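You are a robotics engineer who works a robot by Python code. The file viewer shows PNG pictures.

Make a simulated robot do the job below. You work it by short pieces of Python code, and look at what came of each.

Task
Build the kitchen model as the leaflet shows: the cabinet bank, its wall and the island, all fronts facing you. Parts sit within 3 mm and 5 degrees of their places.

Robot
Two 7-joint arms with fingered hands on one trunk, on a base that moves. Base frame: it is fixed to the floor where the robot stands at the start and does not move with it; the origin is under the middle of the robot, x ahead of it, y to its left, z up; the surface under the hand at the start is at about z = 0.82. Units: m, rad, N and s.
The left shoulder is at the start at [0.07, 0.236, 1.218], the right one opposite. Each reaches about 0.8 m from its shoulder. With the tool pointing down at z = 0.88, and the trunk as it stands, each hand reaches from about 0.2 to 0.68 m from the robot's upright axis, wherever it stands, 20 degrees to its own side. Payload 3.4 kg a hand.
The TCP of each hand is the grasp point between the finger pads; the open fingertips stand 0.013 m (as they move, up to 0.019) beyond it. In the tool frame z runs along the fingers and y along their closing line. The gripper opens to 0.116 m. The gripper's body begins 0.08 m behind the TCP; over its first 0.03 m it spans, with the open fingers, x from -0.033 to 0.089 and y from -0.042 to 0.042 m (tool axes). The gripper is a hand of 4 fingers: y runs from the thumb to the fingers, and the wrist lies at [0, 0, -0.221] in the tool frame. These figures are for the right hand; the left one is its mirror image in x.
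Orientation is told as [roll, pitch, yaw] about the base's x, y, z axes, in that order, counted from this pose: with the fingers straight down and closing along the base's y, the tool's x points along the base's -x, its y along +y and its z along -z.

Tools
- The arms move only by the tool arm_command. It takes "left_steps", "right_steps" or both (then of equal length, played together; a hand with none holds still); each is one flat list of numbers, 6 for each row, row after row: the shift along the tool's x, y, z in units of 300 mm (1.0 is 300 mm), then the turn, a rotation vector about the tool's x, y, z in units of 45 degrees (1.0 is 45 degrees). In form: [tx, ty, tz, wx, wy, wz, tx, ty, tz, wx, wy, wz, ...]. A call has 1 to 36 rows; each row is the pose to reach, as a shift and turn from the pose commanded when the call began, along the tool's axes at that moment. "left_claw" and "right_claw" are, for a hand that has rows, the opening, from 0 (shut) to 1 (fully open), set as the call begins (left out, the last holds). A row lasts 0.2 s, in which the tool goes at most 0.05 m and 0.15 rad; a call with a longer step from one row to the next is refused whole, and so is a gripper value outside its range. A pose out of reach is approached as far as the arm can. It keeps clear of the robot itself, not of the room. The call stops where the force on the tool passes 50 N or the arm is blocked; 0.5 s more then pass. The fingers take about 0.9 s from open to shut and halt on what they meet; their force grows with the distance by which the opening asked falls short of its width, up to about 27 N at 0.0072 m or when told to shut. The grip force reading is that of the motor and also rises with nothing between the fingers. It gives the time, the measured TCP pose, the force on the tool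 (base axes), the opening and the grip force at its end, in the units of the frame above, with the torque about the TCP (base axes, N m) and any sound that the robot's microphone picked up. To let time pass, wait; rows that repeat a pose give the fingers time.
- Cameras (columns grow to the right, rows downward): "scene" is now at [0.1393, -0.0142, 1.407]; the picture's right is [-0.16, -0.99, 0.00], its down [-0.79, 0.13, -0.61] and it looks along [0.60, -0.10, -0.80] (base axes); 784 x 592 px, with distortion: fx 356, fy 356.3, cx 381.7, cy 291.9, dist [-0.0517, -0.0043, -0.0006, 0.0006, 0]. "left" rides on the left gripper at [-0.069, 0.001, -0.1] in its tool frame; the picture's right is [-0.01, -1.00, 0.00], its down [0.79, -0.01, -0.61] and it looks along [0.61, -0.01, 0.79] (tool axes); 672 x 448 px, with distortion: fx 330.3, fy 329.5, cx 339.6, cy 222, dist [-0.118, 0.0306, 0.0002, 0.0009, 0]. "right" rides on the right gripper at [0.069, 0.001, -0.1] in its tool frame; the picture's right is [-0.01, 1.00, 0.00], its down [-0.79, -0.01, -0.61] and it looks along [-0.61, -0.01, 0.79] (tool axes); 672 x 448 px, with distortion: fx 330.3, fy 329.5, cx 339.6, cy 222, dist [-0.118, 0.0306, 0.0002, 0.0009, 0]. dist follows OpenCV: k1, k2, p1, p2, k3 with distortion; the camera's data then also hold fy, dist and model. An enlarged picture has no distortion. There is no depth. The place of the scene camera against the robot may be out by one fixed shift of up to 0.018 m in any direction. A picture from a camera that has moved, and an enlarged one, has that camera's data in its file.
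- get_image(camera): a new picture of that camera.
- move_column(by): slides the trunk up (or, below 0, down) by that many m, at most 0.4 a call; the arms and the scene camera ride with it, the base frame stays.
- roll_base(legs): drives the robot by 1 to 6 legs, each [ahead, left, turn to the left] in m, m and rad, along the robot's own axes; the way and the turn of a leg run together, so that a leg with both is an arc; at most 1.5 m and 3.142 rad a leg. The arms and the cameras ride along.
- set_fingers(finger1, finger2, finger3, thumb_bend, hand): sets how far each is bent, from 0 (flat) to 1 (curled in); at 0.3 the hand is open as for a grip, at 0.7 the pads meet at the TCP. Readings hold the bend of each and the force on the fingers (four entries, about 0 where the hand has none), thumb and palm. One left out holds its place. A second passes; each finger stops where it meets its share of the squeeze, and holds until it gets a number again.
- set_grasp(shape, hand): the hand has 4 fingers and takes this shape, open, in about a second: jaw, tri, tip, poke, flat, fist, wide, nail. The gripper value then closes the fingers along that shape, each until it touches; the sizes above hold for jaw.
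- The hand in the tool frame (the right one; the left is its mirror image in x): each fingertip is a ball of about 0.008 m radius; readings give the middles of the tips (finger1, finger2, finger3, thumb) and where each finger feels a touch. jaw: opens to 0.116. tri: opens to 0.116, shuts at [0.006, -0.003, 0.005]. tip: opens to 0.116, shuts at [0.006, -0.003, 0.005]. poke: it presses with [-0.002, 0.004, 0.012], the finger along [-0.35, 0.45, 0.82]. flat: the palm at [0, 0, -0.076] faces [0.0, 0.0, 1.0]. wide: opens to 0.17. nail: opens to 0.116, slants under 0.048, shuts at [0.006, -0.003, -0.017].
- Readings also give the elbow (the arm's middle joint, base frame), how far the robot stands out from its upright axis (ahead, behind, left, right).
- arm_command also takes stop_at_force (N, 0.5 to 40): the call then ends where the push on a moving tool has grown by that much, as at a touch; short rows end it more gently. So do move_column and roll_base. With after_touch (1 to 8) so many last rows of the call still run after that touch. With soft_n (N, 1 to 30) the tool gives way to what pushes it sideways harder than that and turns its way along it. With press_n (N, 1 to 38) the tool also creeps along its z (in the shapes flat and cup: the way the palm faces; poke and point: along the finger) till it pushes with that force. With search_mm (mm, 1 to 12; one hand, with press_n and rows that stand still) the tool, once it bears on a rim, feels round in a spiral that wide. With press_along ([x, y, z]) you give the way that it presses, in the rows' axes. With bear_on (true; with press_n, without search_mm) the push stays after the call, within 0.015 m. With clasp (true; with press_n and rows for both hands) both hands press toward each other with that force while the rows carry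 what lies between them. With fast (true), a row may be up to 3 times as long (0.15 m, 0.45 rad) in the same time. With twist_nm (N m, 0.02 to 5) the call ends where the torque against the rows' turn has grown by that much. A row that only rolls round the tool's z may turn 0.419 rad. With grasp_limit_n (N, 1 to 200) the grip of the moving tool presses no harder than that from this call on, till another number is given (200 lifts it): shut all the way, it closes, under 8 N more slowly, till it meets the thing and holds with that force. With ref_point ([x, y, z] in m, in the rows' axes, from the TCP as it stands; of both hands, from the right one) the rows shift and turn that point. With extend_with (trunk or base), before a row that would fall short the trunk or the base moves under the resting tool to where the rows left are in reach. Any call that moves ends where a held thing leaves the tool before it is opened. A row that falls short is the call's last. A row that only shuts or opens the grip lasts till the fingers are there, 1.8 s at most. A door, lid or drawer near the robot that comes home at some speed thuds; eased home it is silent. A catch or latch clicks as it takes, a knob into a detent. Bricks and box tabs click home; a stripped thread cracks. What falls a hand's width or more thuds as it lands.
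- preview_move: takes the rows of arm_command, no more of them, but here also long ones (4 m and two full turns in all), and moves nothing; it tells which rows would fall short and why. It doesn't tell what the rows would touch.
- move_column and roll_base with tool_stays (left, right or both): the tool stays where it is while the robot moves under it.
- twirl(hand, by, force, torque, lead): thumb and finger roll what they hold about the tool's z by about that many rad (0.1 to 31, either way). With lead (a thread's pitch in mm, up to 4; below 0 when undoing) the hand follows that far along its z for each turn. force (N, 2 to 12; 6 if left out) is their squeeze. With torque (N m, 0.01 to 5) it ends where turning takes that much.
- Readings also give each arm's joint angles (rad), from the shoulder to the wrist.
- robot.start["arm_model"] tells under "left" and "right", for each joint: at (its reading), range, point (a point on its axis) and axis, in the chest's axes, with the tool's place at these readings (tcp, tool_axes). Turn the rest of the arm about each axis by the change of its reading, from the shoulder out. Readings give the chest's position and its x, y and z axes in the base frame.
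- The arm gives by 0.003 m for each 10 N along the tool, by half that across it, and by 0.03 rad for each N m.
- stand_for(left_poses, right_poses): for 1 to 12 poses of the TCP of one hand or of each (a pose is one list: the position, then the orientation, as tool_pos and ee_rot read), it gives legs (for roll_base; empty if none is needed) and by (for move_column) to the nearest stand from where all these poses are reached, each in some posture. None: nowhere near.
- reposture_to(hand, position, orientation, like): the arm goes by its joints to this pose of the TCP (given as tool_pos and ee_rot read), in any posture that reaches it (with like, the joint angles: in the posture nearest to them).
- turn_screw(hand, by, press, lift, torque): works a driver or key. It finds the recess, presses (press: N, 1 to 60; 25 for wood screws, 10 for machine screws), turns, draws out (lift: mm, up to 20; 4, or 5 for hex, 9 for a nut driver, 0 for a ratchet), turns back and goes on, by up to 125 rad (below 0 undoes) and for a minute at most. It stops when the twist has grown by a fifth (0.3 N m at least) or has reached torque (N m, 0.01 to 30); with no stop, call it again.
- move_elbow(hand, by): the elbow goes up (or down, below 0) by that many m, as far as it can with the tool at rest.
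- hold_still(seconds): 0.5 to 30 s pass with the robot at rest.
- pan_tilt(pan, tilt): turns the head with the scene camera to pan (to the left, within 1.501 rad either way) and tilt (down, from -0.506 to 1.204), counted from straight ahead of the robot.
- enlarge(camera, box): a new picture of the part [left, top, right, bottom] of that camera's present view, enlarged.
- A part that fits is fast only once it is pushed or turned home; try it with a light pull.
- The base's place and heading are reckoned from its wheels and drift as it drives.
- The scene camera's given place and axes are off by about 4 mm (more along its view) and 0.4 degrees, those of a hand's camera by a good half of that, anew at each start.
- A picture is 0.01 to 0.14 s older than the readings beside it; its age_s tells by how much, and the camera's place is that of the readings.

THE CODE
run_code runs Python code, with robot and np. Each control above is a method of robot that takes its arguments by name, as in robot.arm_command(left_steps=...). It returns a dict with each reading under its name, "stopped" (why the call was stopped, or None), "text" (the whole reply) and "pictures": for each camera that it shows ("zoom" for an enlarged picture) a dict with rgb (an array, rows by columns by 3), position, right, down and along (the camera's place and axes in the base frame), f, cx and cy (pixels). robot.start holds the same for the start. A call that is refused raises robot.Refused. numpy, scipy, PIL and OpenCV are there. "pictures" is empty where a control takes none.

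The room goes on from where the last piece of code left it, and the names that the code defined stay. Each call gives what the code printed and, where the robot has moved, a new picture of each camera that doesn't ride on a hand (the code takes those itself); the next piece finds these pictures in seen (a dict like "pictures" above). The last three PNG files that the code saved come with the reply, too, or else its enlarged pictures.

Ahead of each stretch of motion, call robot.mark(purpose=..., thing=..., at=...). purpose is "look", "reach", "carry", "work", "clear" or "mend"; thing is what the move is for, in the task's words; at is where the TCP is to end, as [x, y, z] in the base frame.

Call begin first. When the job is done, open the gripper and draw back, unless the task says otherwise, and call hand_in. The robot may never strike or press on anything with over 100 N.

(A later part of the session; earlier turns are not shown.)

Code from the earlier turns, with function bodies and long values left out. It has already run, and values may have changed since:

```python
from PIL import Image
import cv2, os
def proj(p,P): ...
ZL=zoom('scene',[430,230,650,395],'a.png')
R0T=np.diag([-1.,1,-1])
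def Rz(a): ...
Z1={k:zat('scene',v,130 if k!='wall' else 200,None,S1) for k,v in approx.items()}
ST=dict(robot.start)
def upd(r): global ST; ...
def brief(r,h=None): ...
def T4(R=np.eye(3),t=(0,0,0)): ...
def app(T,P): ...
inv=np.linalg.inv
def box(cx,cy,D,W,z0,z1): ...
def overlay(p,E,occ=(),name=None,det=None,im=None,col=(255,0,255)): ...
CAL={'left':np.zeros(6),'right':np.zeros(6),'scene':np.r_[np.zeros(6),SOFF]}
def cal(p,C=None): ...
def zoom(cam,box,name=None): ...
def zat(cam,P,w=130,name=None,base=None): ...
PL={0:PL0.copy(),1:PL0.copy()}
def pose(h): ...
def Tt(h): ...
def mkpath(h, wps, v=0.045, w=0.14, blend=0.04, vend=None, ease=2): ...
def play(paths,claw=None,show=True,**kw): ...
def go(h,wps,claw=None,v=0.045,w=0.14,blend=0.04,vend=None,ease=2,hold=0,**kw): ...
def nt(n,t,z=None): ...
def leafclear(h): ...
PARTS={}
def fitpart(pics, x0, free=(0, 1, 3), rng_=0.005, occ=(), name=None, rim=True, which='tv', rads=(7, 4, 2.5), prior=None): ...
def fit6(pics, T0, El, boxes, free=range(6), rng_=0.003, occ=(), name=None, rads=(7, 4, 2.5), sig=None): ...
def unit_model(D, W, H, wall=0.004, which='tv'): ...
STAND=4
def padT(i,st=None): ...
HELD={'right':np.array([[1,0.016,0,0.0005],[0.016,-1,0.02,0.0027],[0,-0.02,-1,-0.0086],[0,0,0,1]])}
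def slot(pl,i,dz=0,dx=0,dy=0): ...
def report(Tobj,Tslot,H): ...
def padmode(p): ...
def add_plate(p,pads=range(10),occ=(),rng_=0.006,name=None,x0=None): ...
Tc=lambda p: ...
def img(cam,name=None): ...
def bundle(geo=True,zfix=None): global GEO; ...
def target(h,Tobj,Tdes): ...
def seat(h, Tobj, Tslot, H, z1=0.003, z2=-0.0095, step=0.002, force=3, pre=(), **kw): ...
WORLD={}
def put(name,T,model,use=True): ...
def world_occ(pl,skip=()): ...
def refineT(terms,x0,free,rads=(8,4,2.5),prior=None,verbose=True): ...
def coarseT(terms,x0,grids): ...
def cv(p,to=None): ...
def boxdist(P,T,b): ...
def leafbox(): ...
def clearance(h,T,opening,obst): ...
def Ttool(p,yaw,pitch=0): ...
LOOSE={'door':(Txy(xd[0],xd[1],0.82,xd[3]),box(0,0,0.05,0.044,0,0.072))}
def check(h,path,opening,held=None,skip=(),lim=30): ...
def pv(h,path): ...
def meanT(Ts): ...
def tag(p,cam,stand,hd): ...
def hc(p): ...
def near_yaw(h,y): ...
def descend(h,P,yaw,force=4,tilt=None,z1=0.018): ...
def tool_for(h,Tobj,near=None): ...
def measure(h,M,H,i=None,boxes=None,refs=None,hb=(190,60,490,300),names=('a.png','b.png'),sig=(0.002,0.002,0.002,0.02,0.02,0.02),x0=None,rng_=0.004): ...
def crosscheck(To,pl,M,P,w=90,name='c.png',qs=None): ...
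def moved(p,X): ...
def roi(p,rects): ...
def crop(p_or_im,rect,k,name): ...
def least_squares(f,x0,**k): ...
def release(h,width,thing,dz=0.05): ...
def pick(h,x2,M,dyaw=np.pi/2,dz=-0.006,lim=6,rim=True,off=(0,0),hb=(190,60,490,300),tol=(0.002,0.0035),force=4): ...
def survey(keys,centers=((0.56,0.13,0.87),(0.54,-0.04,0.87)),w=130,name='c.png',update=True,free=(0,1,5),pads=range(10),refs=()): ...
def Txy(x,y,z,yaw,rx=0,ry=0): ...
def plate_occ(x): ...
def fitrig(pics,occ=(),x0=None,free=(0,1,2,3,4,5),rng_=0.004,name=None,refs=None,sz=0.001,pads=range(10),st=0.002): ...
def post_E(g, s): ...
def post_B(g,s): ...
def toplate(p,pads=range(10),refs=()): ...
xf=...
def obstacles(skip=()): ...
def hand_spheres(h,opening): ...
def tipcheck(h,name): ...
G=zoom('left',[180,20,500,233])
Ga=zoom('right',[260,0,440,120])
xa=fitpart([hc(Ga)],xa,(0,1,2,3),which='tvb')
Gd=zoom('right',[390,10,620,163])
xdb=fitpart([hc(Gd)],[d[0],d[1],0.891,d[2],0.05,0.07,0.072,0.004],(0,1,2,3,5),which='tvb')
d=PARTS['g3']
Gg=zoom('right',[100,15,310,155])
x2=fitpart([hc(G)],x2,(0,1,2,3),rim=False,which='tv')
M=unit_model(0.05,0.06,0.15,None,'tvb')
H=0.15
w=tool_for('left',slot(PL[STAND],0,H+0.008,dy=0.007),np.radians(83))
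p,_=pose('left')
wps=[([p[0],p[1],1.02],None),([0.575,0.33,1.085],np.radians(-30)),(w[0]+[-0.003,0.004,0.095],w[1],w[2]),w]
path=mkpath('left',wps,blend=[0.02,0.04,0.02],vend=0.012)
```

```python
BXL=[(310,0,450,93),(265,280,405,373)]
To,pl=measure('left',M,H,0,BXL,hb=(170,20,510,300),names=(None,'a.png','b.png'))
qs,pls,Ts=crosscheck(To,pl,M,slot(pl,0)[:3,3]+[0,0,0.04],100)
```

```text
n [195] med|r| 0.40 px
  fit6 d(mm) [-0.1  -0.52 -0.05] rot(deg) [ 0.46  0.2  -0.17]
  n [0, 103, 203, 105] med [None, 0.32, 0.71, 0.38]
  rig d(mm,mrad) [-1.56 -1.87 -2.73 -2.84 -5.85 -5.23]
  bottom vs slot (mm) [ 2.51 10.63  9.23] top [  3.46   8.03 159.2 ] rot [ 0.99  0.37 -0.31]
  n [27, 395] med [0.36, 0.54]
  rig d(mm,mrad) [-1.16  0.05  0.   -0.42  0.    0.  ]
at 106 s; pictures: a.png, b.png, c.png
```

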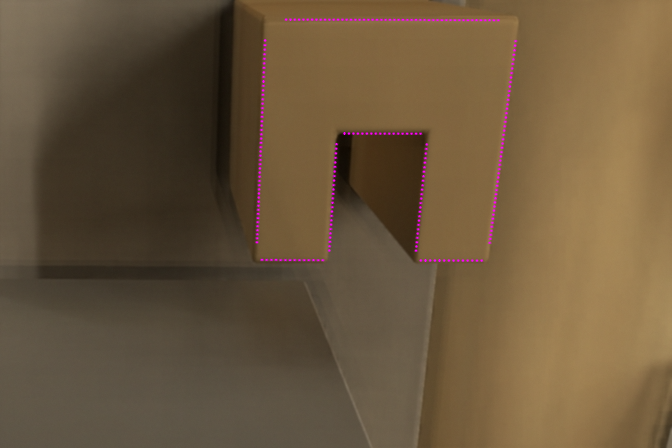

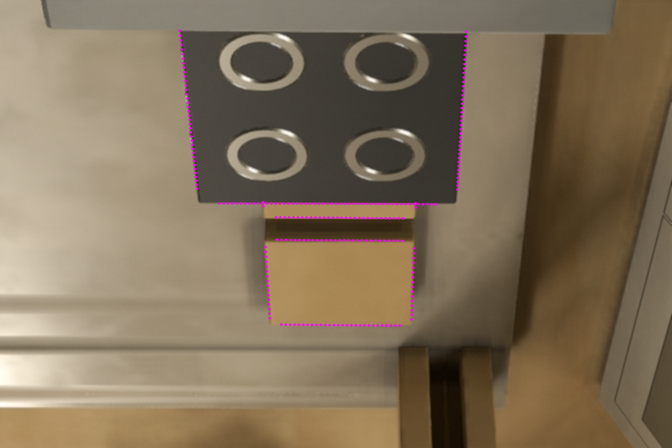

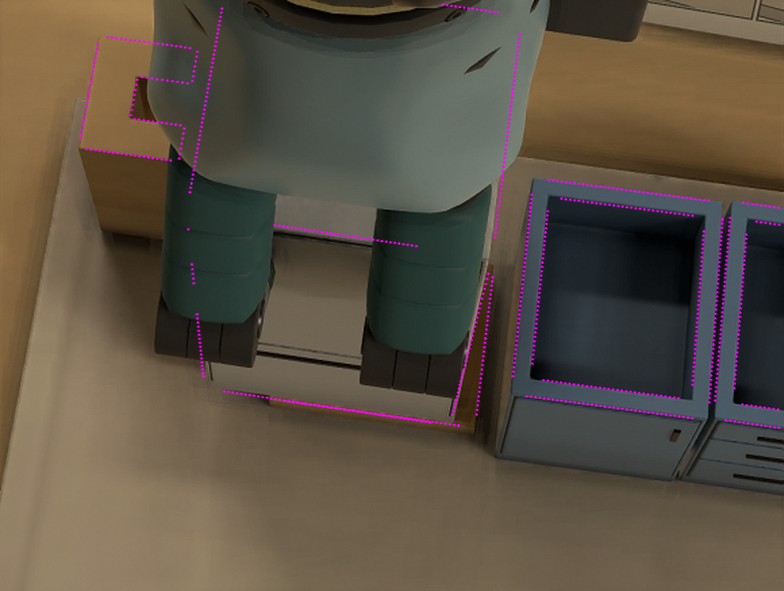

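```python
def joint(h,To,pl,pls,qs,M,rects,hb,name='a.png',view=None,k=3):
    q2=roi(moved(qs,Txy(*pl)@inv(Txy(*pls))),rects);g=hc(zoom(h,hb))
    T=fit6([g,q2],To,*M,rng_=0,occ=world_occ(pl),rads=(6,4,2.5))
    if name:
        im=overlay(q2,app(T,M[0]),[(T,b) for b in M[1]])
        if view:crop(im,view,k,name)
        else:Image.fromarray(im).save(name)
    return T
To2=joint('left',To,pl,pls,qs,M,[(195,368,470,430),(465,200,510,400),(280,215,370,250)],(170,20,510,300),view=(180,200,520,450))
report(To2,slot(pl,0),H);crop(qs,(180,200,520,450),3,'b.png')
```

```text
n [191, 68] med|r| 0.33 px
  fit6 d(mm) [-0.01  0.1   0.08] rot(deg) [-0.01 -0.25 -0.02]
  bottom vs slot (mm) [ 3.15 10.69  9.31] top [  3.45   8.13 159.29] rot [ 0.98  0.12 -0.34]
at 106 s; pictures: a.png, b.png
```

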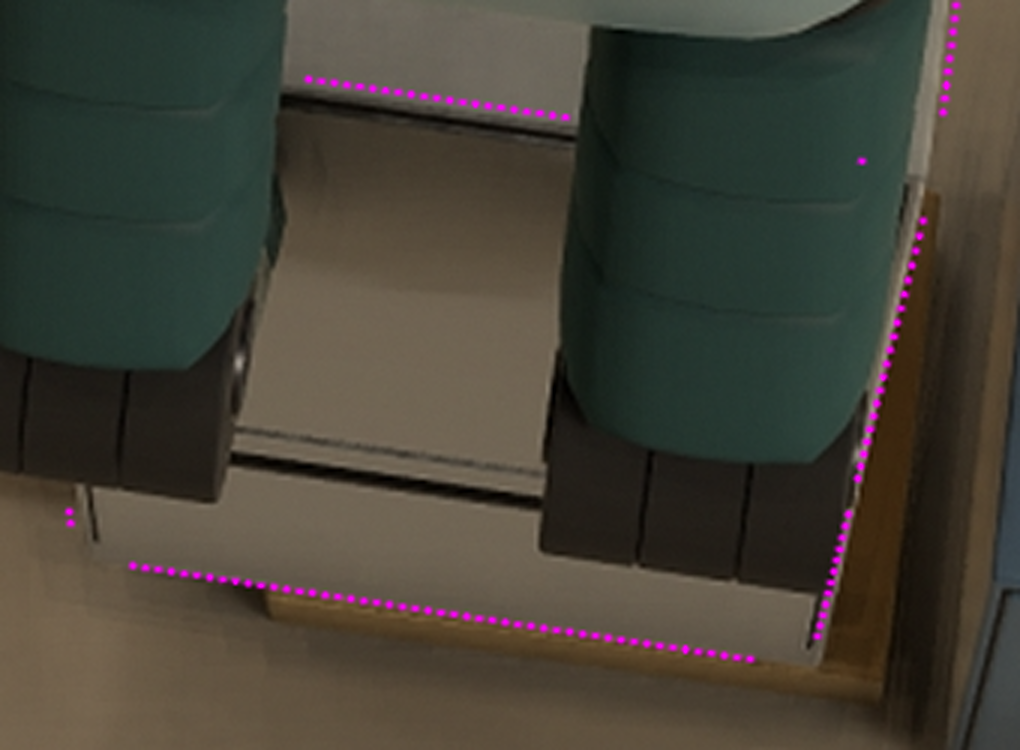

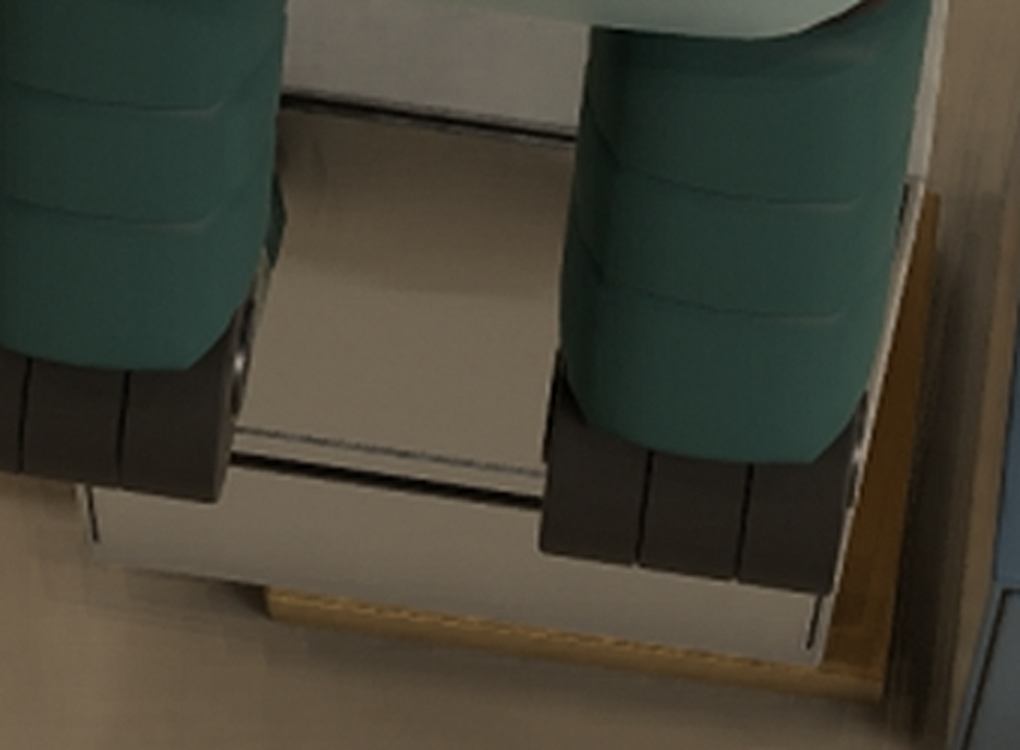

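```python
def Tfrom(Tslot,bottom,top,yawdeg):
    b=np.array(bottom)/1000;t=np.array(top)/1000;z=(t-b)/np.linalg.norm(t-b)
    x=np.array([np.cos(np.radians(yawdeg)),np.sin(np.radians(yawdeg)),0]);x-=z*(x@z);x/=np.linalg.norm(x)
    return Tslot@T4(np.c_[x,np.cross(z,x),z],t)
Tm=Tfrom(slot(pl,0),(3.1,10.0,9.3),(2.8,8.4,159.3),-0.3);HELD['left']=inv(Tt('left'))@Tm
r=seat('left',Tm,slot(pl,0,dy=0.0002),H,pre=[(0.0005,0.003,0.006)])
To,pl=measure('left',M,H,0,BXL,hb=(170,20,510,300),names=('a.png',),x0=pl[:4])
zat('scene',slot(pl,0)[:3,3]+[0,0,0.02],80,'b.png');
```

```text
left pos [0.5642 0.1748 0.977 ] rot [ 0.2  0.3 82.5] F [-1.0, -0.5, -0.7] open 0.0452 gf 10.0 elb [0.4859, 0.4688, 1.2262] q [1.014, 0.037, -1.681, 1.707, -2.136, 1.525, 1.267]
t 108.5 stopped stopped in row 10 (left hand): the force on the tool changed by as much as was asked; the commanded pose now lies on the row's line, as far along as the tool got base [0.2676, 0.1738, 0.311] chest [0.2716, 0.1686, 1.3736] {'left_touch': [[-0.0189, 0.0244, 0.0057], [0.0181, 0.0249, 0.0046], [0.0193, -0.0252, 0.0057], [-0.0189, -0.025, 0.0038]], "left joints allow a turn about the tool's z of": [4.363, -2.269], 'stopped in row 10 (left hand)': "the force on the tool changed by as much as was asked; the commanded pose now lies on the row's line, as far along as the tool got"}
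sank 13.2 of 18.8 mm
  n [198] med|r| 0.52 px
  fit6 d(mm) [ 0.82 -0.46 -0.15] rot(deg) [-0.24  0.75  0.12]
  n [0, 77, 160, 114] med [None, 0.31, 0.6, 0.36]
  rig d(mm,mrad) [-0.12  0.95  1.68  1.44 -3.28 -7.1 ]
  bottom vs slot (mm) [-0.83 -0.41 -6.12] top [  0.81   0.8  143.86] rot [-0.46  0.63  0.2 ]
at 109 s; pictures: scene, a.png, b.png
```

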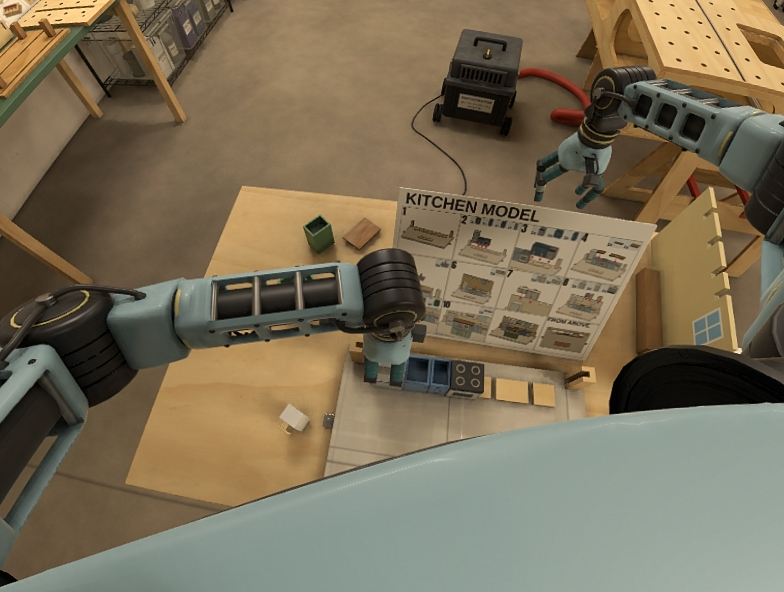

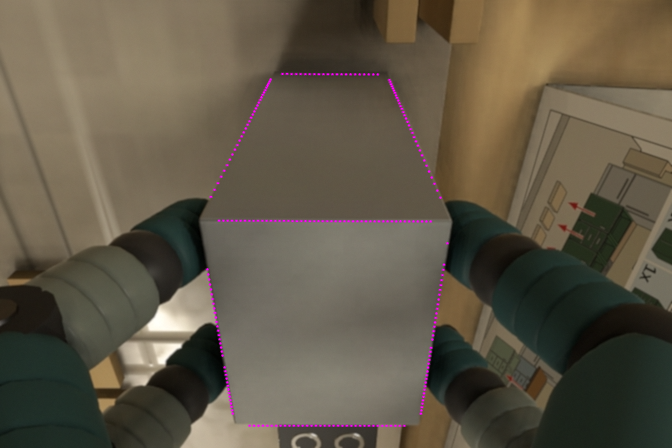

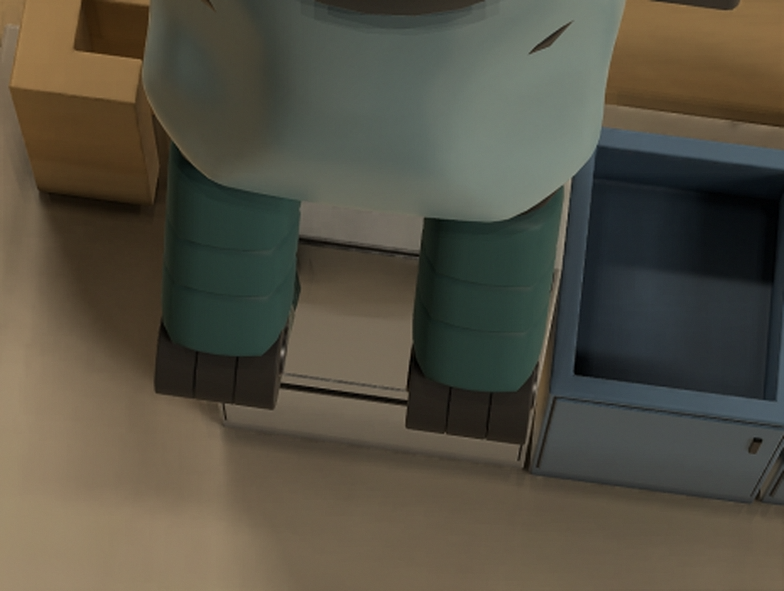

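```python
def push(h,d,force=6,step=0.0015,lat=(0,0)):
    p,R=pose(h);n=int(np.ceil(d/step));P=[(p+np.array([lat[0],lat[1],0])*min(1,(i+1)/2)-[0,0,d*(i+1)/n],R) for i in range(n)]
    r=play({h:P},stop_at_force=force);print('sank %.1f mm'%((p[2]-r[h+'_tool_pos'][2])*1000));return r
robot.mark(purpose="work",thing="fridge",at=[0.564,0.175,0.973])
r=push('left',0.006,6)
To,pl=measure('left',M,H,0,BXL,hb=(170,20,510,300),names=(None,),x0=pl[:4])
zat('scene',slot(pl,0)[:3,3]+[0,0,0.02],80,'b.png');
```

```text
left pos [0.5637 0.1725 0.9758] rot [ 0.3  0.3 82.5] F [-0.9, -0.7, -0.8] open 0.0452 gf 10.1 elb [0.486, 0.4718, 1.2255] q [1.014, 0.033, -1.682, 1.703, -2.136, 1.525, 1.269]
t 109.9 stopped stopped in row 4 (left hand): the force on the tool changed by as much as was asked; the commanded pose now lies on the row's line, as far along as the tool got base [0.2676, 0.1738, 0.311] chest [0.2715, 0.1685, 1.3736] {'left_touch': [[-0.0183, 0.0259, 0.004], [0.0193, 0.0253, 0.0045], [0.0185, -0.0243, 0.0054], [-0.0194, -0.0256, 0.0039]], "left joints allow a turn about the tool's z of": [4.363, -2.094], 'stopped in row 4 (left hand)': "the force on the tool changed by as much as was asked; the commanded pose now lies on the row's line, as far along as the tool got"}
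sank 1.2 mm
  n [197] med|r| 0.29 px
  fit6 d(mm) [ 0.04 -0.14  0.05] rot(deg) [ 0.43  0.02 -0.06]
  n [0, 77, 159, 115] med [None, 0.29, 0.57, 0.32]
  rig d(mm,mrad) [-0.52 -1.44 -0.99 -0.06 -2.94 -6.19]
  bottom vs slot (mm) [-0.85 -0.13 -6.34] top [  0.85  -0.14 143.65] rot [0.01 0.65 0.14]
at 110 s; pictures: scene, b.png
```

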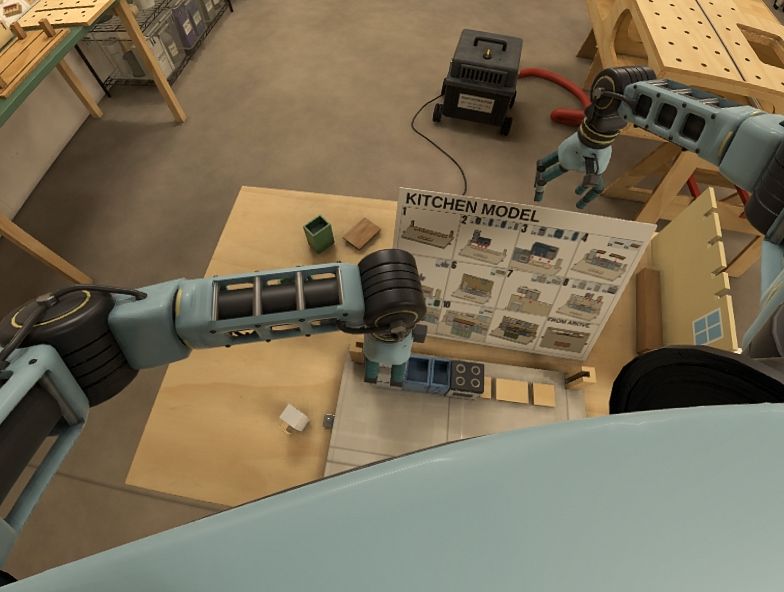

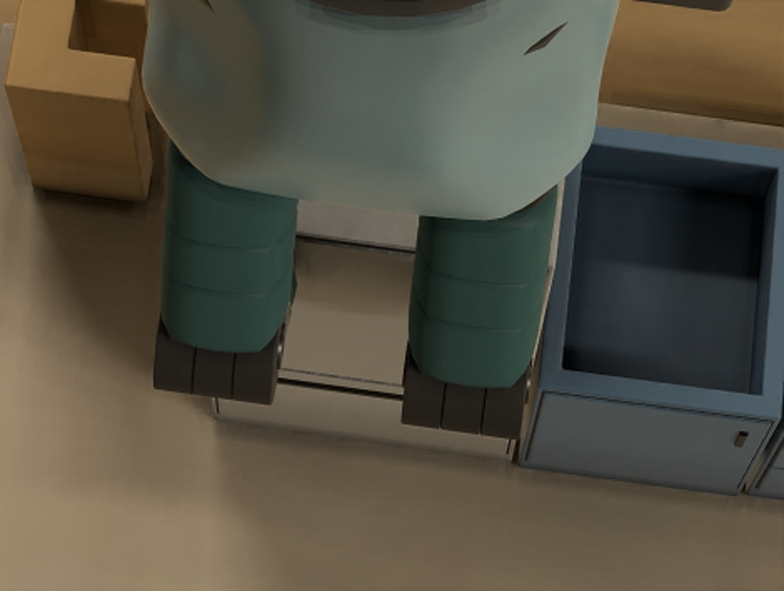

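```python
put('fridge',slot([0,0,0,0],0,0.1432,0,0),unit_model(0.05,0.06,0.1515,None,'t'))
LOOSE['drA']=(Txy(xa[0],xa[1],0.82,xa[3]),box(0,0,0.05,0.034,0,0.072))
LOOSE['dbl']=(Txy(xdb[0],xdb[1],0.82,xdb[3]),box(0,0,0.05,0.07,0,0.072))
release('left',0.07,'fridge')
ya=xa[3]+np.pi/2;Ra=Rz(ya)@R0T
Pg=np.array([xa[0],xa[1],0.886])+Ra@[0.019,0,0]
p,_=pose('left')
plf=mkpath('left',[([p[0],p[1],1.04],None),([0.56,0.42,1.12],np.radians(60))],blend=0.03,v=0.04)
pr=mkpath('right',[([0.885,-0.166,0.955],ya),(Pg+[0.020,-0.004,0.04],ya)],blend=0.02,v=0.012)
check('left',plf,0.07);check('right',pr+[(Pg+[0.01,-0.002,0.02],Ra),(Pg,Ra)],0.066)
if pv('right',pr) and pv('left',plf):
    robot.mark(purpose="reach",thing="blue drawer cabinet",at=[float(v) for v in Pg])
    r=play({'right':pr,'left':plf},{'right':0.066},grasp_limit_n=12)
    print(leafclear('right'))
    R15=img('right','b.png');Ga=zoom('right',[200,40,480,227]);xa=fitpart([hc(Ga)],xa,(0,1,2,3),which='tvb',name='a.png')
```

```text
clearances {'hand-fridge': (8.9, 0)}
  clearances {'hand-leaf': (20.5, 6), 'hand-drA': (8.0, 8), 'hand-dbl': (13.1, 8), 'hand-g3': (22.9, 8)}
  7 rows: every row is in reach
  9 rows: every row is in reach
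left pos [0.5594 0.4193 1.1201] rot [ 0.3  0.1 60.2] F [0.2, 0.1, -0.6] open 0.0692 gf 0.0 elb [0.3729, 0.662, 1.3248] q [1.26, 0.911, -1.368, 2.265, -1.744, 1.658, 0.492]
right pos [ 0.866  -0.1636  0.9261] rot [  0.2  -0.2 -11.2] F [-0.3, 0.1, -0.9] open 0.0662 gf 0.0 elb [0.603, -0.2098, 1.2974] q [1.026, 1.101, -1.531, 1.08, -1.576, 1.054, 2.054]
t 113.4 stopped None base [0.2676, 0.1738, 0.311] chest [0.2704, 0.1706, 1.3738] {"left joints allow a turn about the tool's z of": [3.491, -2.443], "right joints allow a turn about the tool's z of": [0.873, -5.061]}
0.105
  n [314] med|r| 0.52 px
xy 0.8656 -0.1630 top 0.8923 yaw -101.36 D 0.0500 W 0.0340 H 0.0720 wall 0.0040
at 113 s; pictures: scene, b.png, a.png
```

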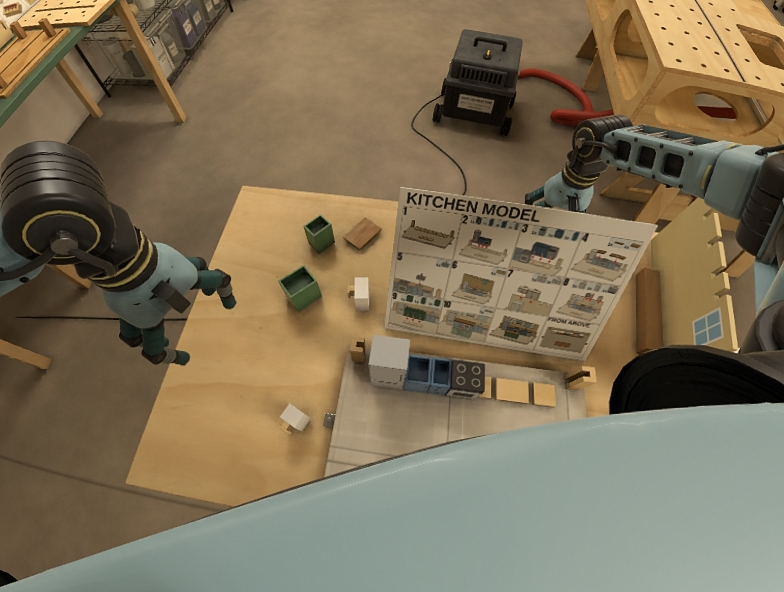

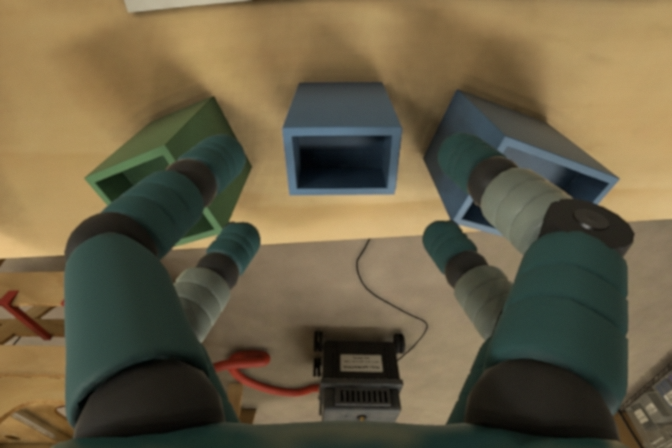

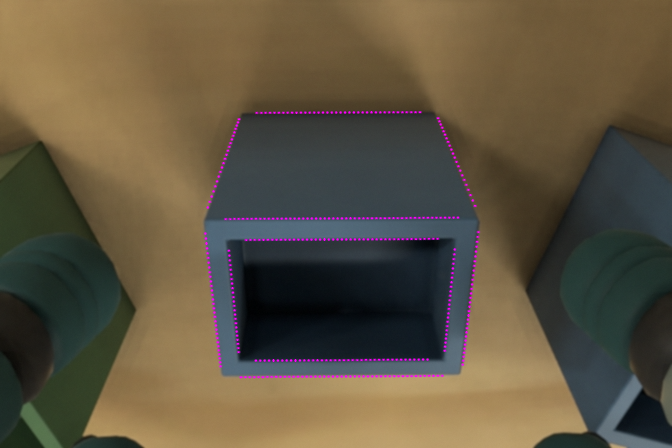

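```python
ya=near_yaw('right',xa[3]+np.pi/2);Ra=Rz(ya)@R0T
Pg=np.array([xa[0],xa[1],xa[2]-0.007])+Ra@[0.019,0,0]
r=go('right',[(Pg+Ra@[-0.006,0,-0.018],ya),(Pg,ya)],v=0.015,blend=0.008,ease=0,stop_at_force=4)
M=unit_model(0.05,0.034,0.072,0.004,'tvb');H=0.072;HB=(200,95,480,320)
img('right');G=zoom('right',HB)
To=fit6([hc(G)],Txy(*xa[:4]),*M,free=(0,1,2,5),name='a.png');e=app(inv(Tt('right')),To[:3,3]);print(e,leafclear('right'))
if abs(e[0]+0.019)<0.002 and abs(e[1])<0.003 and not r['stopped']:
    r=upd(robot.set_fingers(finger2=0.7,finger3=0.7,hand='right'));brief(r,'right');print(r['right_finger forces'],r['right_bend'],r['right_fingertips'])
    G=zoom('right',HB);To=fit6([hc(G)],To,*M,name='b.png',sig=(0.003,0.003,0.002,0.02,0.02,0.03));HELD['right']=inv(Tt('right'))@To;print(HELD['right'])
```

```text
right pos [ 0.8469 -0.1591  0.8856] rot [ -0.2   0.2 -11.5] F [0.6, 0.8, -0.3] open 0.0662 gf 0.1 elb [0.5969, -0.2066, 1.2803] q [0.946, 1.063, -1.548, 1.056, -1.578, 0.965, 2.08]
t 115.7 stopped None base [0.2676, 0.1738, 0.311] chest [0.2704, 0.1708, 1.3738] {"right joints allow a turn about the tool's z of": [0.873, -5.061]}
  n [311] med|r| 0.41 px
  fit6 d(mm) [ 0.13  0.21 -0.43] rot(deg) [0.   0.   0.26]
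[-0.0193 -0.0003 -0.0064] 0.067
right pos [ 0.8468 -0.1591  0.8859] rot [ -0.2   0.2 -11.6] F [0.4, 0.5, 0.3] open 0.0664 gf 3.2 elb [0.5969, -0.2066, 1.2803] q [0.946, 1.063, -1.548, 1.056, -1.58, 0.967, 2.08]
t 117.0 stopped None base [0.2676, 0.1738, 0.311] chest [0.2702, 0.1708, 1.3738] {'left_mean force': [0.03, 0.08, -0.01], 'right_mean force': [0.12, 0.06, 0.23], 'right_touch': [None, [-0.0188, 0.0246, 0.0076], [-0.0193, -0.025, 0.007], None]}
[0.1, 3.2, 3.1, 0.1, 0.0, 0.0] [0.47, 0.53, 0.54, 0.46] [[0.0195, 0.0416, 0.0052], [-0.0191, 0.0309, 0.007], [-0.019, -0.0314, 0.0064], [0.0186, -0.0408, 0.0047]]
  n [296] med|r| 0.32 px
  fit6 d(mm) [-0.2   0.45  0.09] rot(deg) [-0.34 -0.14 -0.35]
[[-0.0022 -1.     -0.002  -0.0198]
 [-1.      0.0022 -0.0015 -0.    ]
 [ 0.0015  0.002  -1.     -0.0062]
 [ 0.      0.      0.      1.    ]]
at 117 s; pictures: scene, a.png, b.png
```

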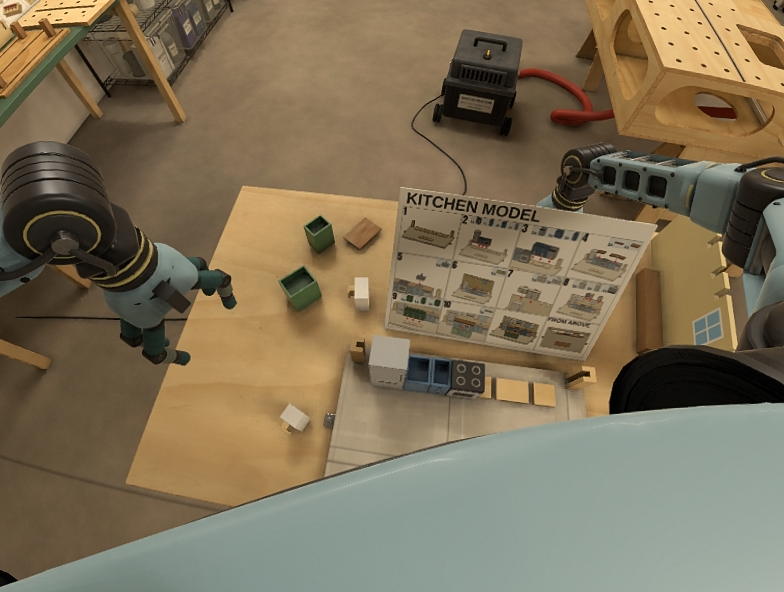

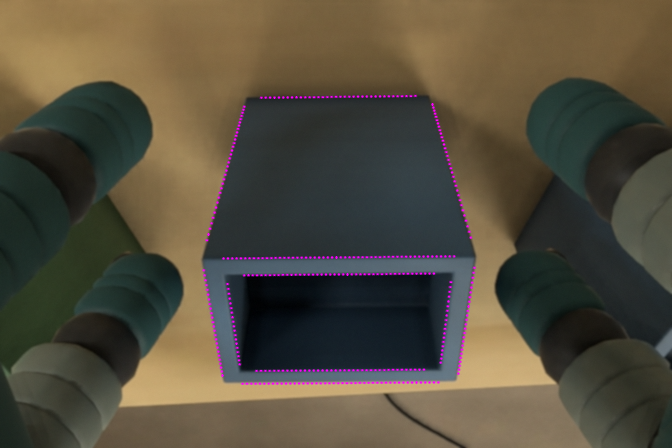

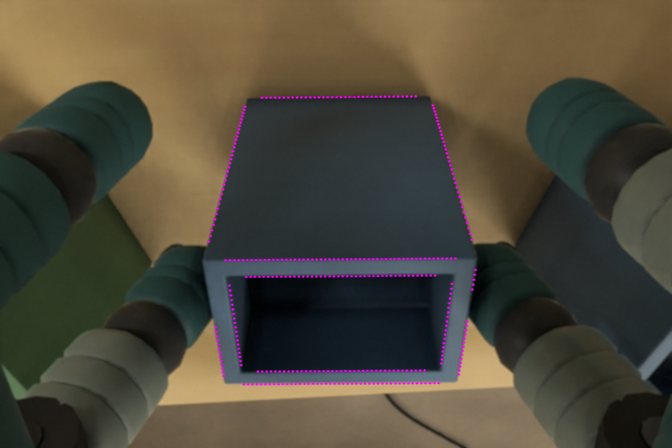

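```python
del LOOSE['drA']
w=tool_for('right',slot(PL[STAND],4,H+0.008,dy=-0.010),np.radians(83));p,_=pose('right')
robot.mark(purpose="carry",thing="blue drawer cabinet",at=[float(v) for v in w[0]])
wps=[([p[0]+0.002,p[1],0.905],None),([0.892,-0.172,0.97],None),([0.892,-0.172,1.195],None),(nt(0.72,-0.01,1.195),np.radians(50)),(nt(0.60,0.015,0.99),w[1],w[2]),(w[0]+[0.008,-0.008,0.016],w[1],w[2]),w]
path=mkpath('right',wps,blend=[0.008,0.02,0.05,0.05,0.04,0.008],vend=0.012,v=0.04)
check('right',path,0.066,(HELD['right'],M[1]))
if pv('right',path):
    r=play({'right':path})
    print(r['right_finger forces'])
    R13=img('right','a.png')
```

```text
clearances {'hand-leaf': (16.3, 0), 'hand-dbl': (14.1, 0), 'hand-g3': (23.5, 0), 'held-table': (7.2, 0), 'held-stove': (10.9, 27), 'hand-stove': (24.6, 27), 'held-plate': (16.0, 27)}
  28 rows: every row is in reach
right pos [ 0.5385 -0.0425  0.9194] rot [ 0.   0.1 82.6] F [0.0, -1.3, -1.0] open 0.0666 gf 3.6 elb [0.5208, -0.2796, 1.3325] q [0.829, 1.471, -1.937, 2.379, -2.569, 0.969, 1.703]
t 124.0 stopped None base [0.2676, 0.1738, 0.311] chest [0.2693, 0.1718, 1.3763] {'right_touch': [None, [-0.0192, 0.0251, 0.0069], [-0.0191, -0.0252, 0.007], None], "right joints allow a turn about the tool's z of": [1.222, -4.712]}
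[0.1, 3.0, 3.0, 0.0, 0.0, 0.0]
at 124 s; pictures: scene, a.png
```

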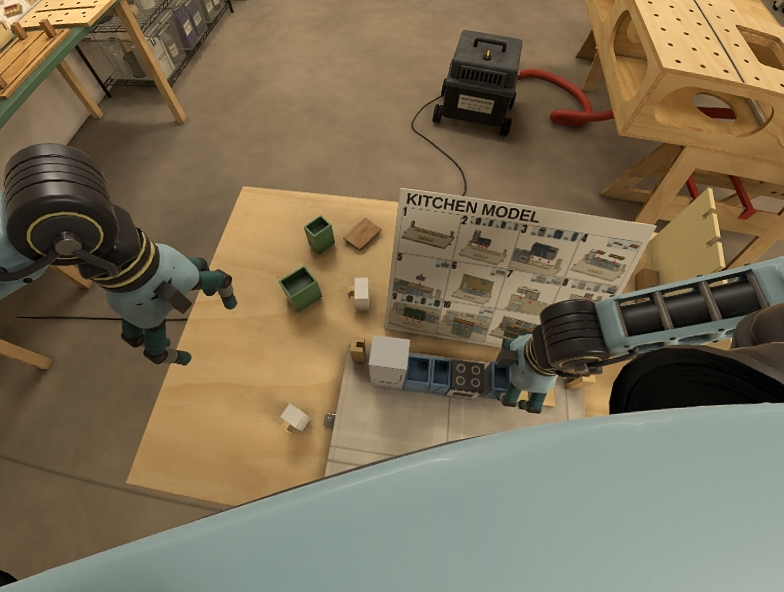

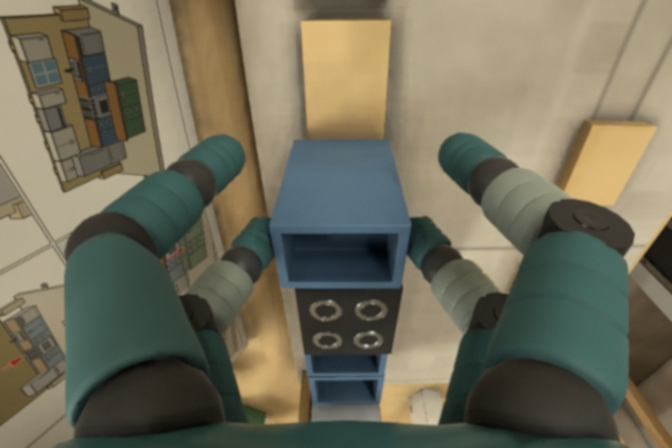

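```python
BX=[(250,5,450,138),(520,100,672,201),(270,285,430,392)]
To,pl=measure('right',M,H,4,BX,hb=HB,names=('a.png','b.png'))
qs,pls,Ts=crosscheck(To,pl,M,slot(pl,4)[:3,3]+[0,0.02,0.02],90)
```

```text
n [286] med|r| 0.35 px
  fit6 d(mm) [ 0.81 -0.3  -0.01] rot(deg) [-0.7   0.68  0.12]
  n [114, 162, 0, 0, 0, 453] med [0.2, 0.51, None, None, None, 0.71]
  rig d(mm,mrad) [-1.24 -1.46  0.53 -3.55  7.19  5.43]
  bottom vs slot (mm) [  2.61 -10.84   7.14] top [ 3.18 -9.15 79.12] rot [-1.34  0.46  0.37]
  n [5, 378] med [0.44, 0.56]
  rig d(mm,mrad) [-0.91 -0.18  0.    1.98  0.    0.  ]
at 124 s; pictures: a.png, b.png, c.png
```

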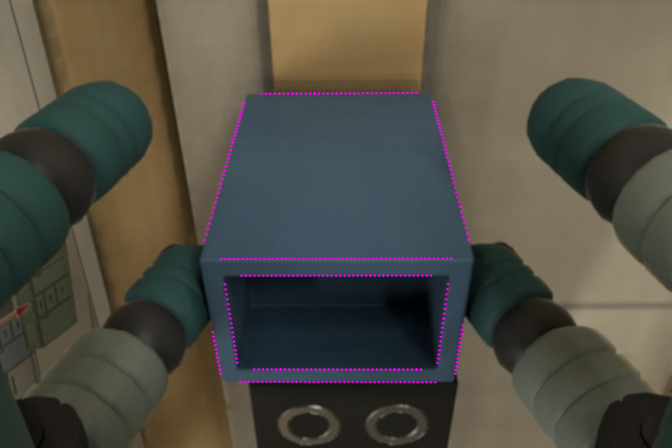

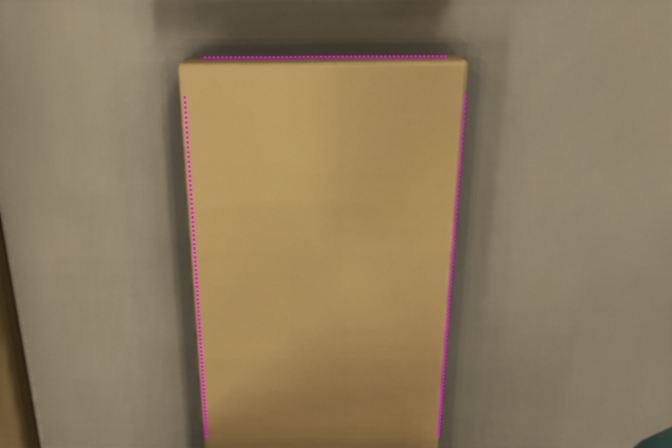

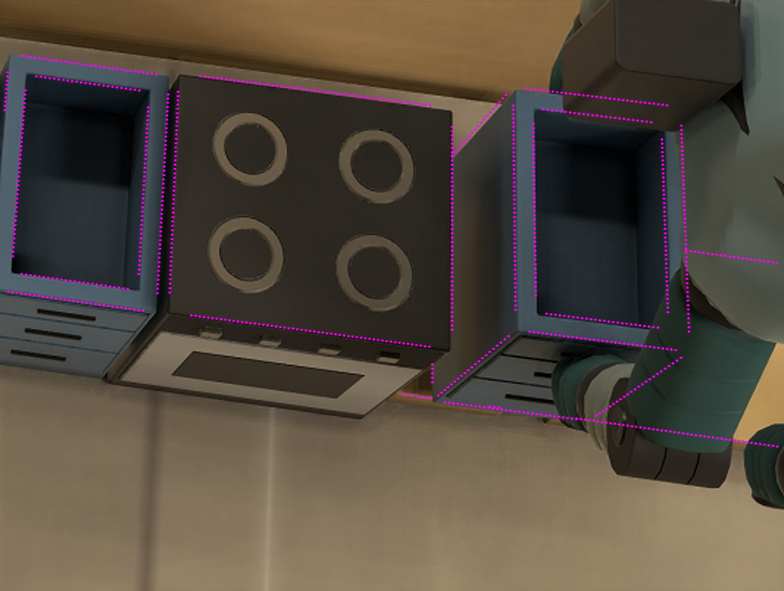

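```python
To2=joint('right',To,pl,pls,qs,M,[(436,80,560,420),(530,95,660,340)],HB,name='c.png',view=(400,60,700,440),k=2)
report(To2,slot(pl,4),H);HELD['right']=inv(Tt('right'))@To2
r=seat('right',To2,slot(pl,4,dy=-0.0003),H,pre=[(0.0005,-0.003,0.006)],force=2.5)
print(r['right_finger forces'])
To,pl=measure('right',M,H,4,BX,hb=HB,names=('a.png','b.png'))
```

```text
n [281, 158] med|r| 0.44 px
  fit6 d(mm) [ 0.04 -0.21  0.21] rot(deg) [0.04 0.42 0.25]
  bottom vs slot (mm) [  2.12 -11.     7.36] top [ 3.21 -9.36 79.33] rot [-1.3   0.88  0.61]
right pos [ 0.5357 -0.0318  0.9038] rot [-1.1 -1.5 82.1] F [0.6, -0.7, -0.5] open 0.0666 gf 3.3 elb [0.5333, -0.271, 1.3193] q [0.939, 1.414, -2.096, 2.356, -2.656, 0.934, 1.812]
t 126.9 stopped stopped in row 10 (right hand): the force on the tool changed by as much as was asked; the commanded pose now lies on the row's line, as far along as the tool got base [0.2676, 0.1738, 0.311] chest [0.2692, 0.17, 1.3718] {'right_touch': [None, [-0.0192, 0.024, 0.0081], [-0.0188, -0.0257, 0.0078], None], "right joints allow a turn about the tool's z of": [1.222, -4.887], 'stopped in row 10 (right hand)': "the force on the tool changed by as much as was asked; the commanded pose now lies on the row's line, as far along as the tool got"}
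sank 15.6 of 17.2 mm
[0.0, 3.2, 3.3, 0.0, 0.0, 0.0]
  n [291] med|r| 0.37 px
  fit6 d(mm) [0.24 0.57 0.61] rot(deg) [-0.74 -0.   -0.2 ]
  n [139, 158, 0, 0, 0, 371] med [0.28, 0.32, None, None, None, 0.62]
  rig d(mm,mrad) [-0.98 -0.06  0.45  3.45  2.05  6.61]
  bottom vs slot (mm) [-0.59 -0.71 -7.28] top [-1.02 -0.61 64.72] rot [-0.08 -0.35 -0.5 ]
at 127 s; pictures: scene, c.png, a.png, b.png
```

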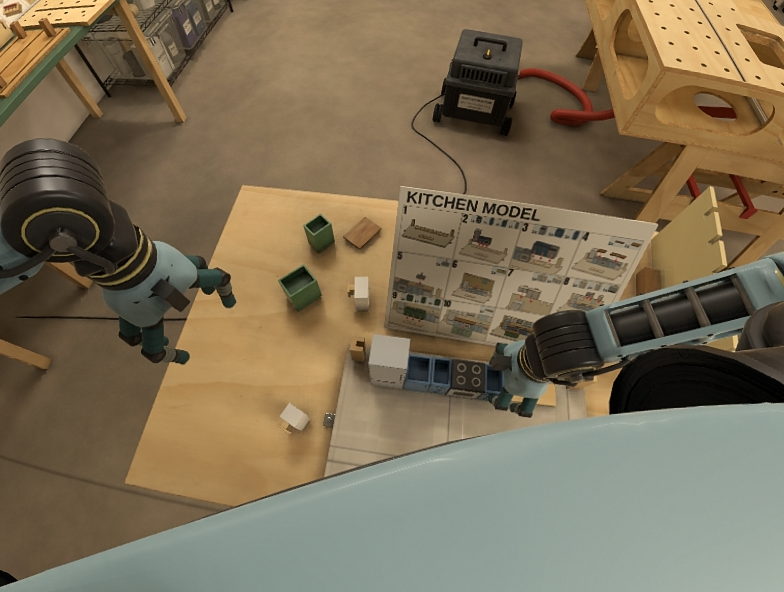

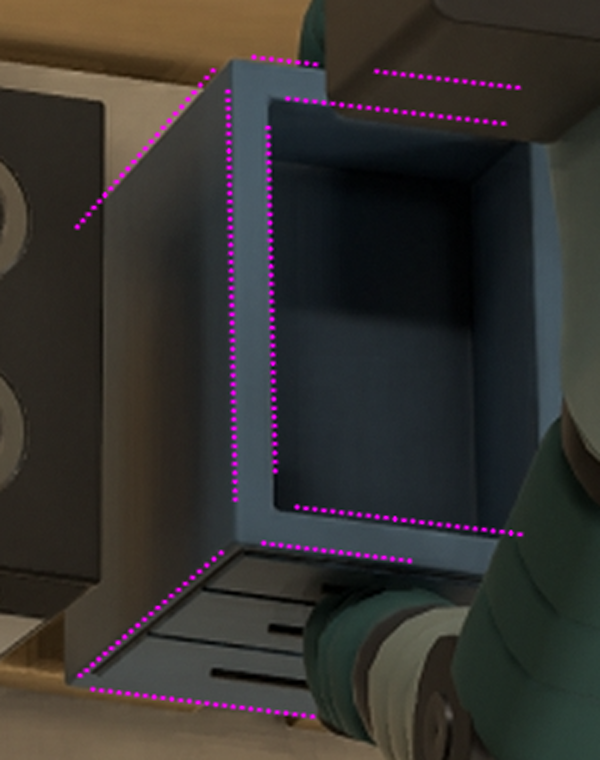

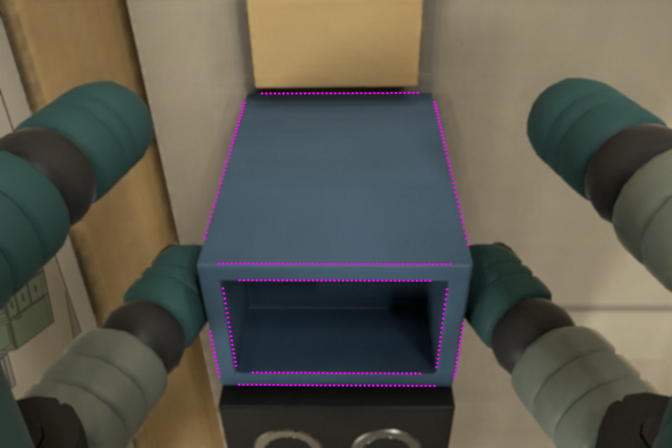

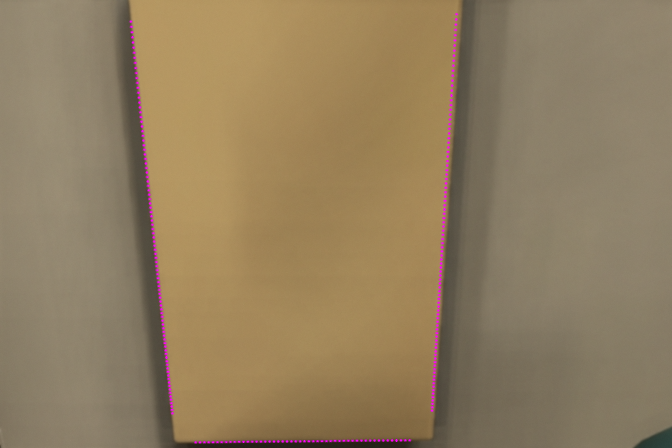

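```python
put('drA',slot([0,0,0,0],4,0.0637,-0.0005,-0.0005),unit_model(0.05,0.034,0.072,which='t'))
release('right',0.068,'blue drawer cabinet')
yd=xdb[3]+np.pi/2;p,_=pose('right')
robot.mark(purpose="reach",thing="blue sink cabinet",at=[xdb[0],xdb[1],0.886])
wps=[([p[0],p[1],0.935],None),(nt(0.60,0.04,0.99),np.radians(90)),(nt(0.70,0.04,1.155),np.radians(140)),([xdb[0],xdb[1],1.155],np.radians(205)),([xdb[0],xdb[1],0.97],yd),([xdb[0],xdb[1],0.927],yd)]
path=mkpath('right',wps,blend=[0.012,0.04,0.05,0.05,0.01],vend=0.015)
check('right',path,0.068,lim=40)
if pv('right',path):
    r=play({'right':path});print(leafclear('right'))
    R14=img('right');G=zoom('right',[170,20,510,247])
    x2=fitpart([hc(G)],xdb,(0,1,2,3,5),which='tvb',name='b.png')
    pls=survey(['fridge','stove','drA'],name='c.png',refs=['postL','postR'])
```

```text
clearances {'hand-stove': (17.0, 0), 'hand-drA': (7.3, 0), 'hand-dbl': (26.5, 25)}
  26 rows: every row is in reach
right pos [ 0.9036 -0.0722  0.9256] rot [   0.    -0.1 -118.9] F [-0.3, 0.4, -0.7] open 0.0692 gf 0.0 elb [0.6384, -0.1528, 1.283] q [1.122, 0.841, -1.583, 0.913, -1.6, 1.112, -2.239]
t 133.8 stopped None base [0.2676, 0.1738, 0.311] chest [0.2711, 0.1706, 1.3723] {"right joints allow a turn about the tool's z of": [5.236, -0.698]}
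0.114
  n [351] med|r| 0.40 px
xy 0.9053 -0.0710 top 0.8927 yaw 151.53 D 0.0500 W 0.0696 H 0.0720 wall 0.0040
  n [0, 163, 59, 0] med [None, 0.17, 0.25, None]
  rig d(mm,mrad) [-1.07 -0.2   0.    0.92  0.    0.  ]
  n [135, 0] med|r| 0.12 px
  fit6 d(mm) [-0.29  0.43  0.  ] rot(deg) [ 0.    0.   -0.06]
fridge [ -0.29 148.99 143.2 ] [ 0.    0.   -0.06]
  n [79, 118] med|r| 0.44 px
  fit6 d(mm) [-0.04  0.09  0.  ] rot(deg) [ 0.    0.   -0.01]
stove [-0.66  8.23 69.7 ] [0.   0.   0.35]
  n [0, 68] med|r| 0.80 px
  fit6 d(mm) [-0.75 -1.41  0.  ] rot(deg) [ 0.    0.   -6.53]
drA [ -1.25 -40.31  63.7 ] [ 0.    0.   -6.53]
at 134 s; pictures: scene, b.png, c.png
```

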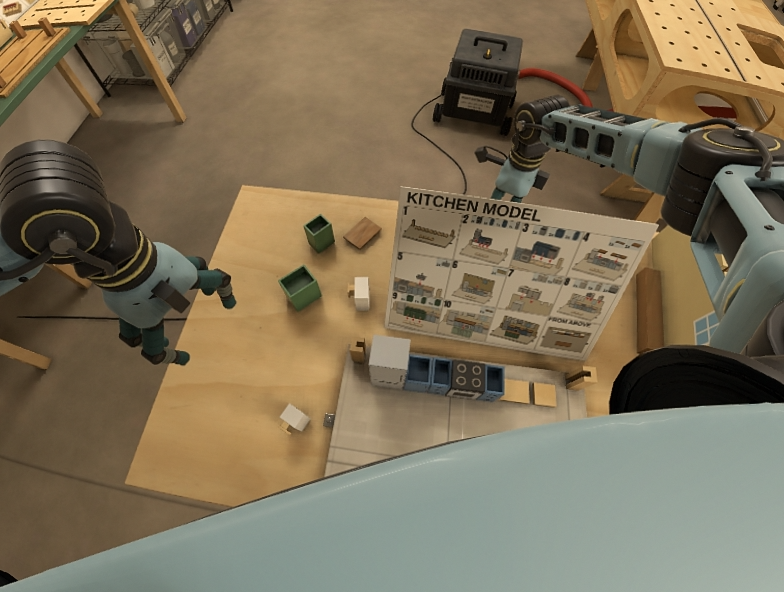

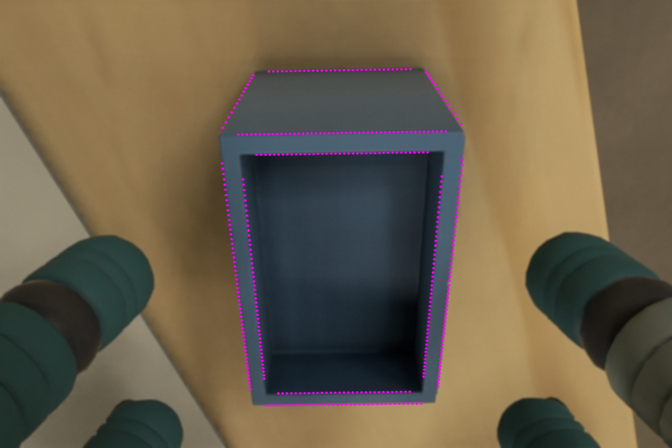

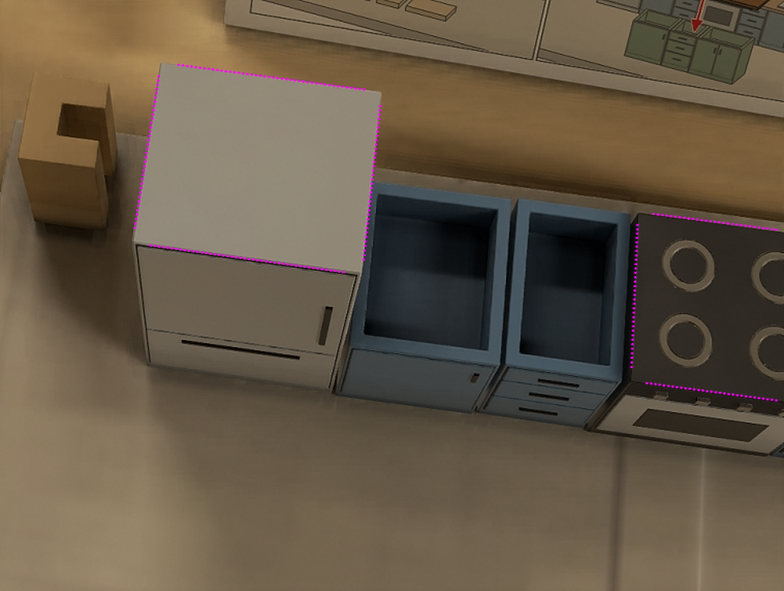

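```python
S=img('scene');q=zat('scene',[0.54,-0.03,0.89],80,None,S)
WORLD['drA']['T']=slot([0,0,0,0],4,0.0637,0,0)
overlay(cal(q),app(Txy(*pls)@WORLD['drA']['T'],WORLD['drA']['E']),(),'a.png')
o=WORLD['drA'];T=fit6([cal(q)],Txy(*pls)@o['T'],o['E'],o['B'],free=(0,1,5),rng_=0.002,name='b.png',rads=(5,3,2))
print(inv(Txy(*pls))@T)
```

```text
n [218] med|r| 0.28 px
  fit6 d(mm) [-0.44  0.29  0.  ] rot(deg) [ 0.    0.   -0.25]
[[ 1.      0.0044  0.     -0.0004]
 [-0.0044  1.      0.     -0.0381]
 [ 0.      0.      1.      0.0637]
 [ 0.      0.      0.      1.    ]]
at 134 s; pictures: a.png, b.png
```

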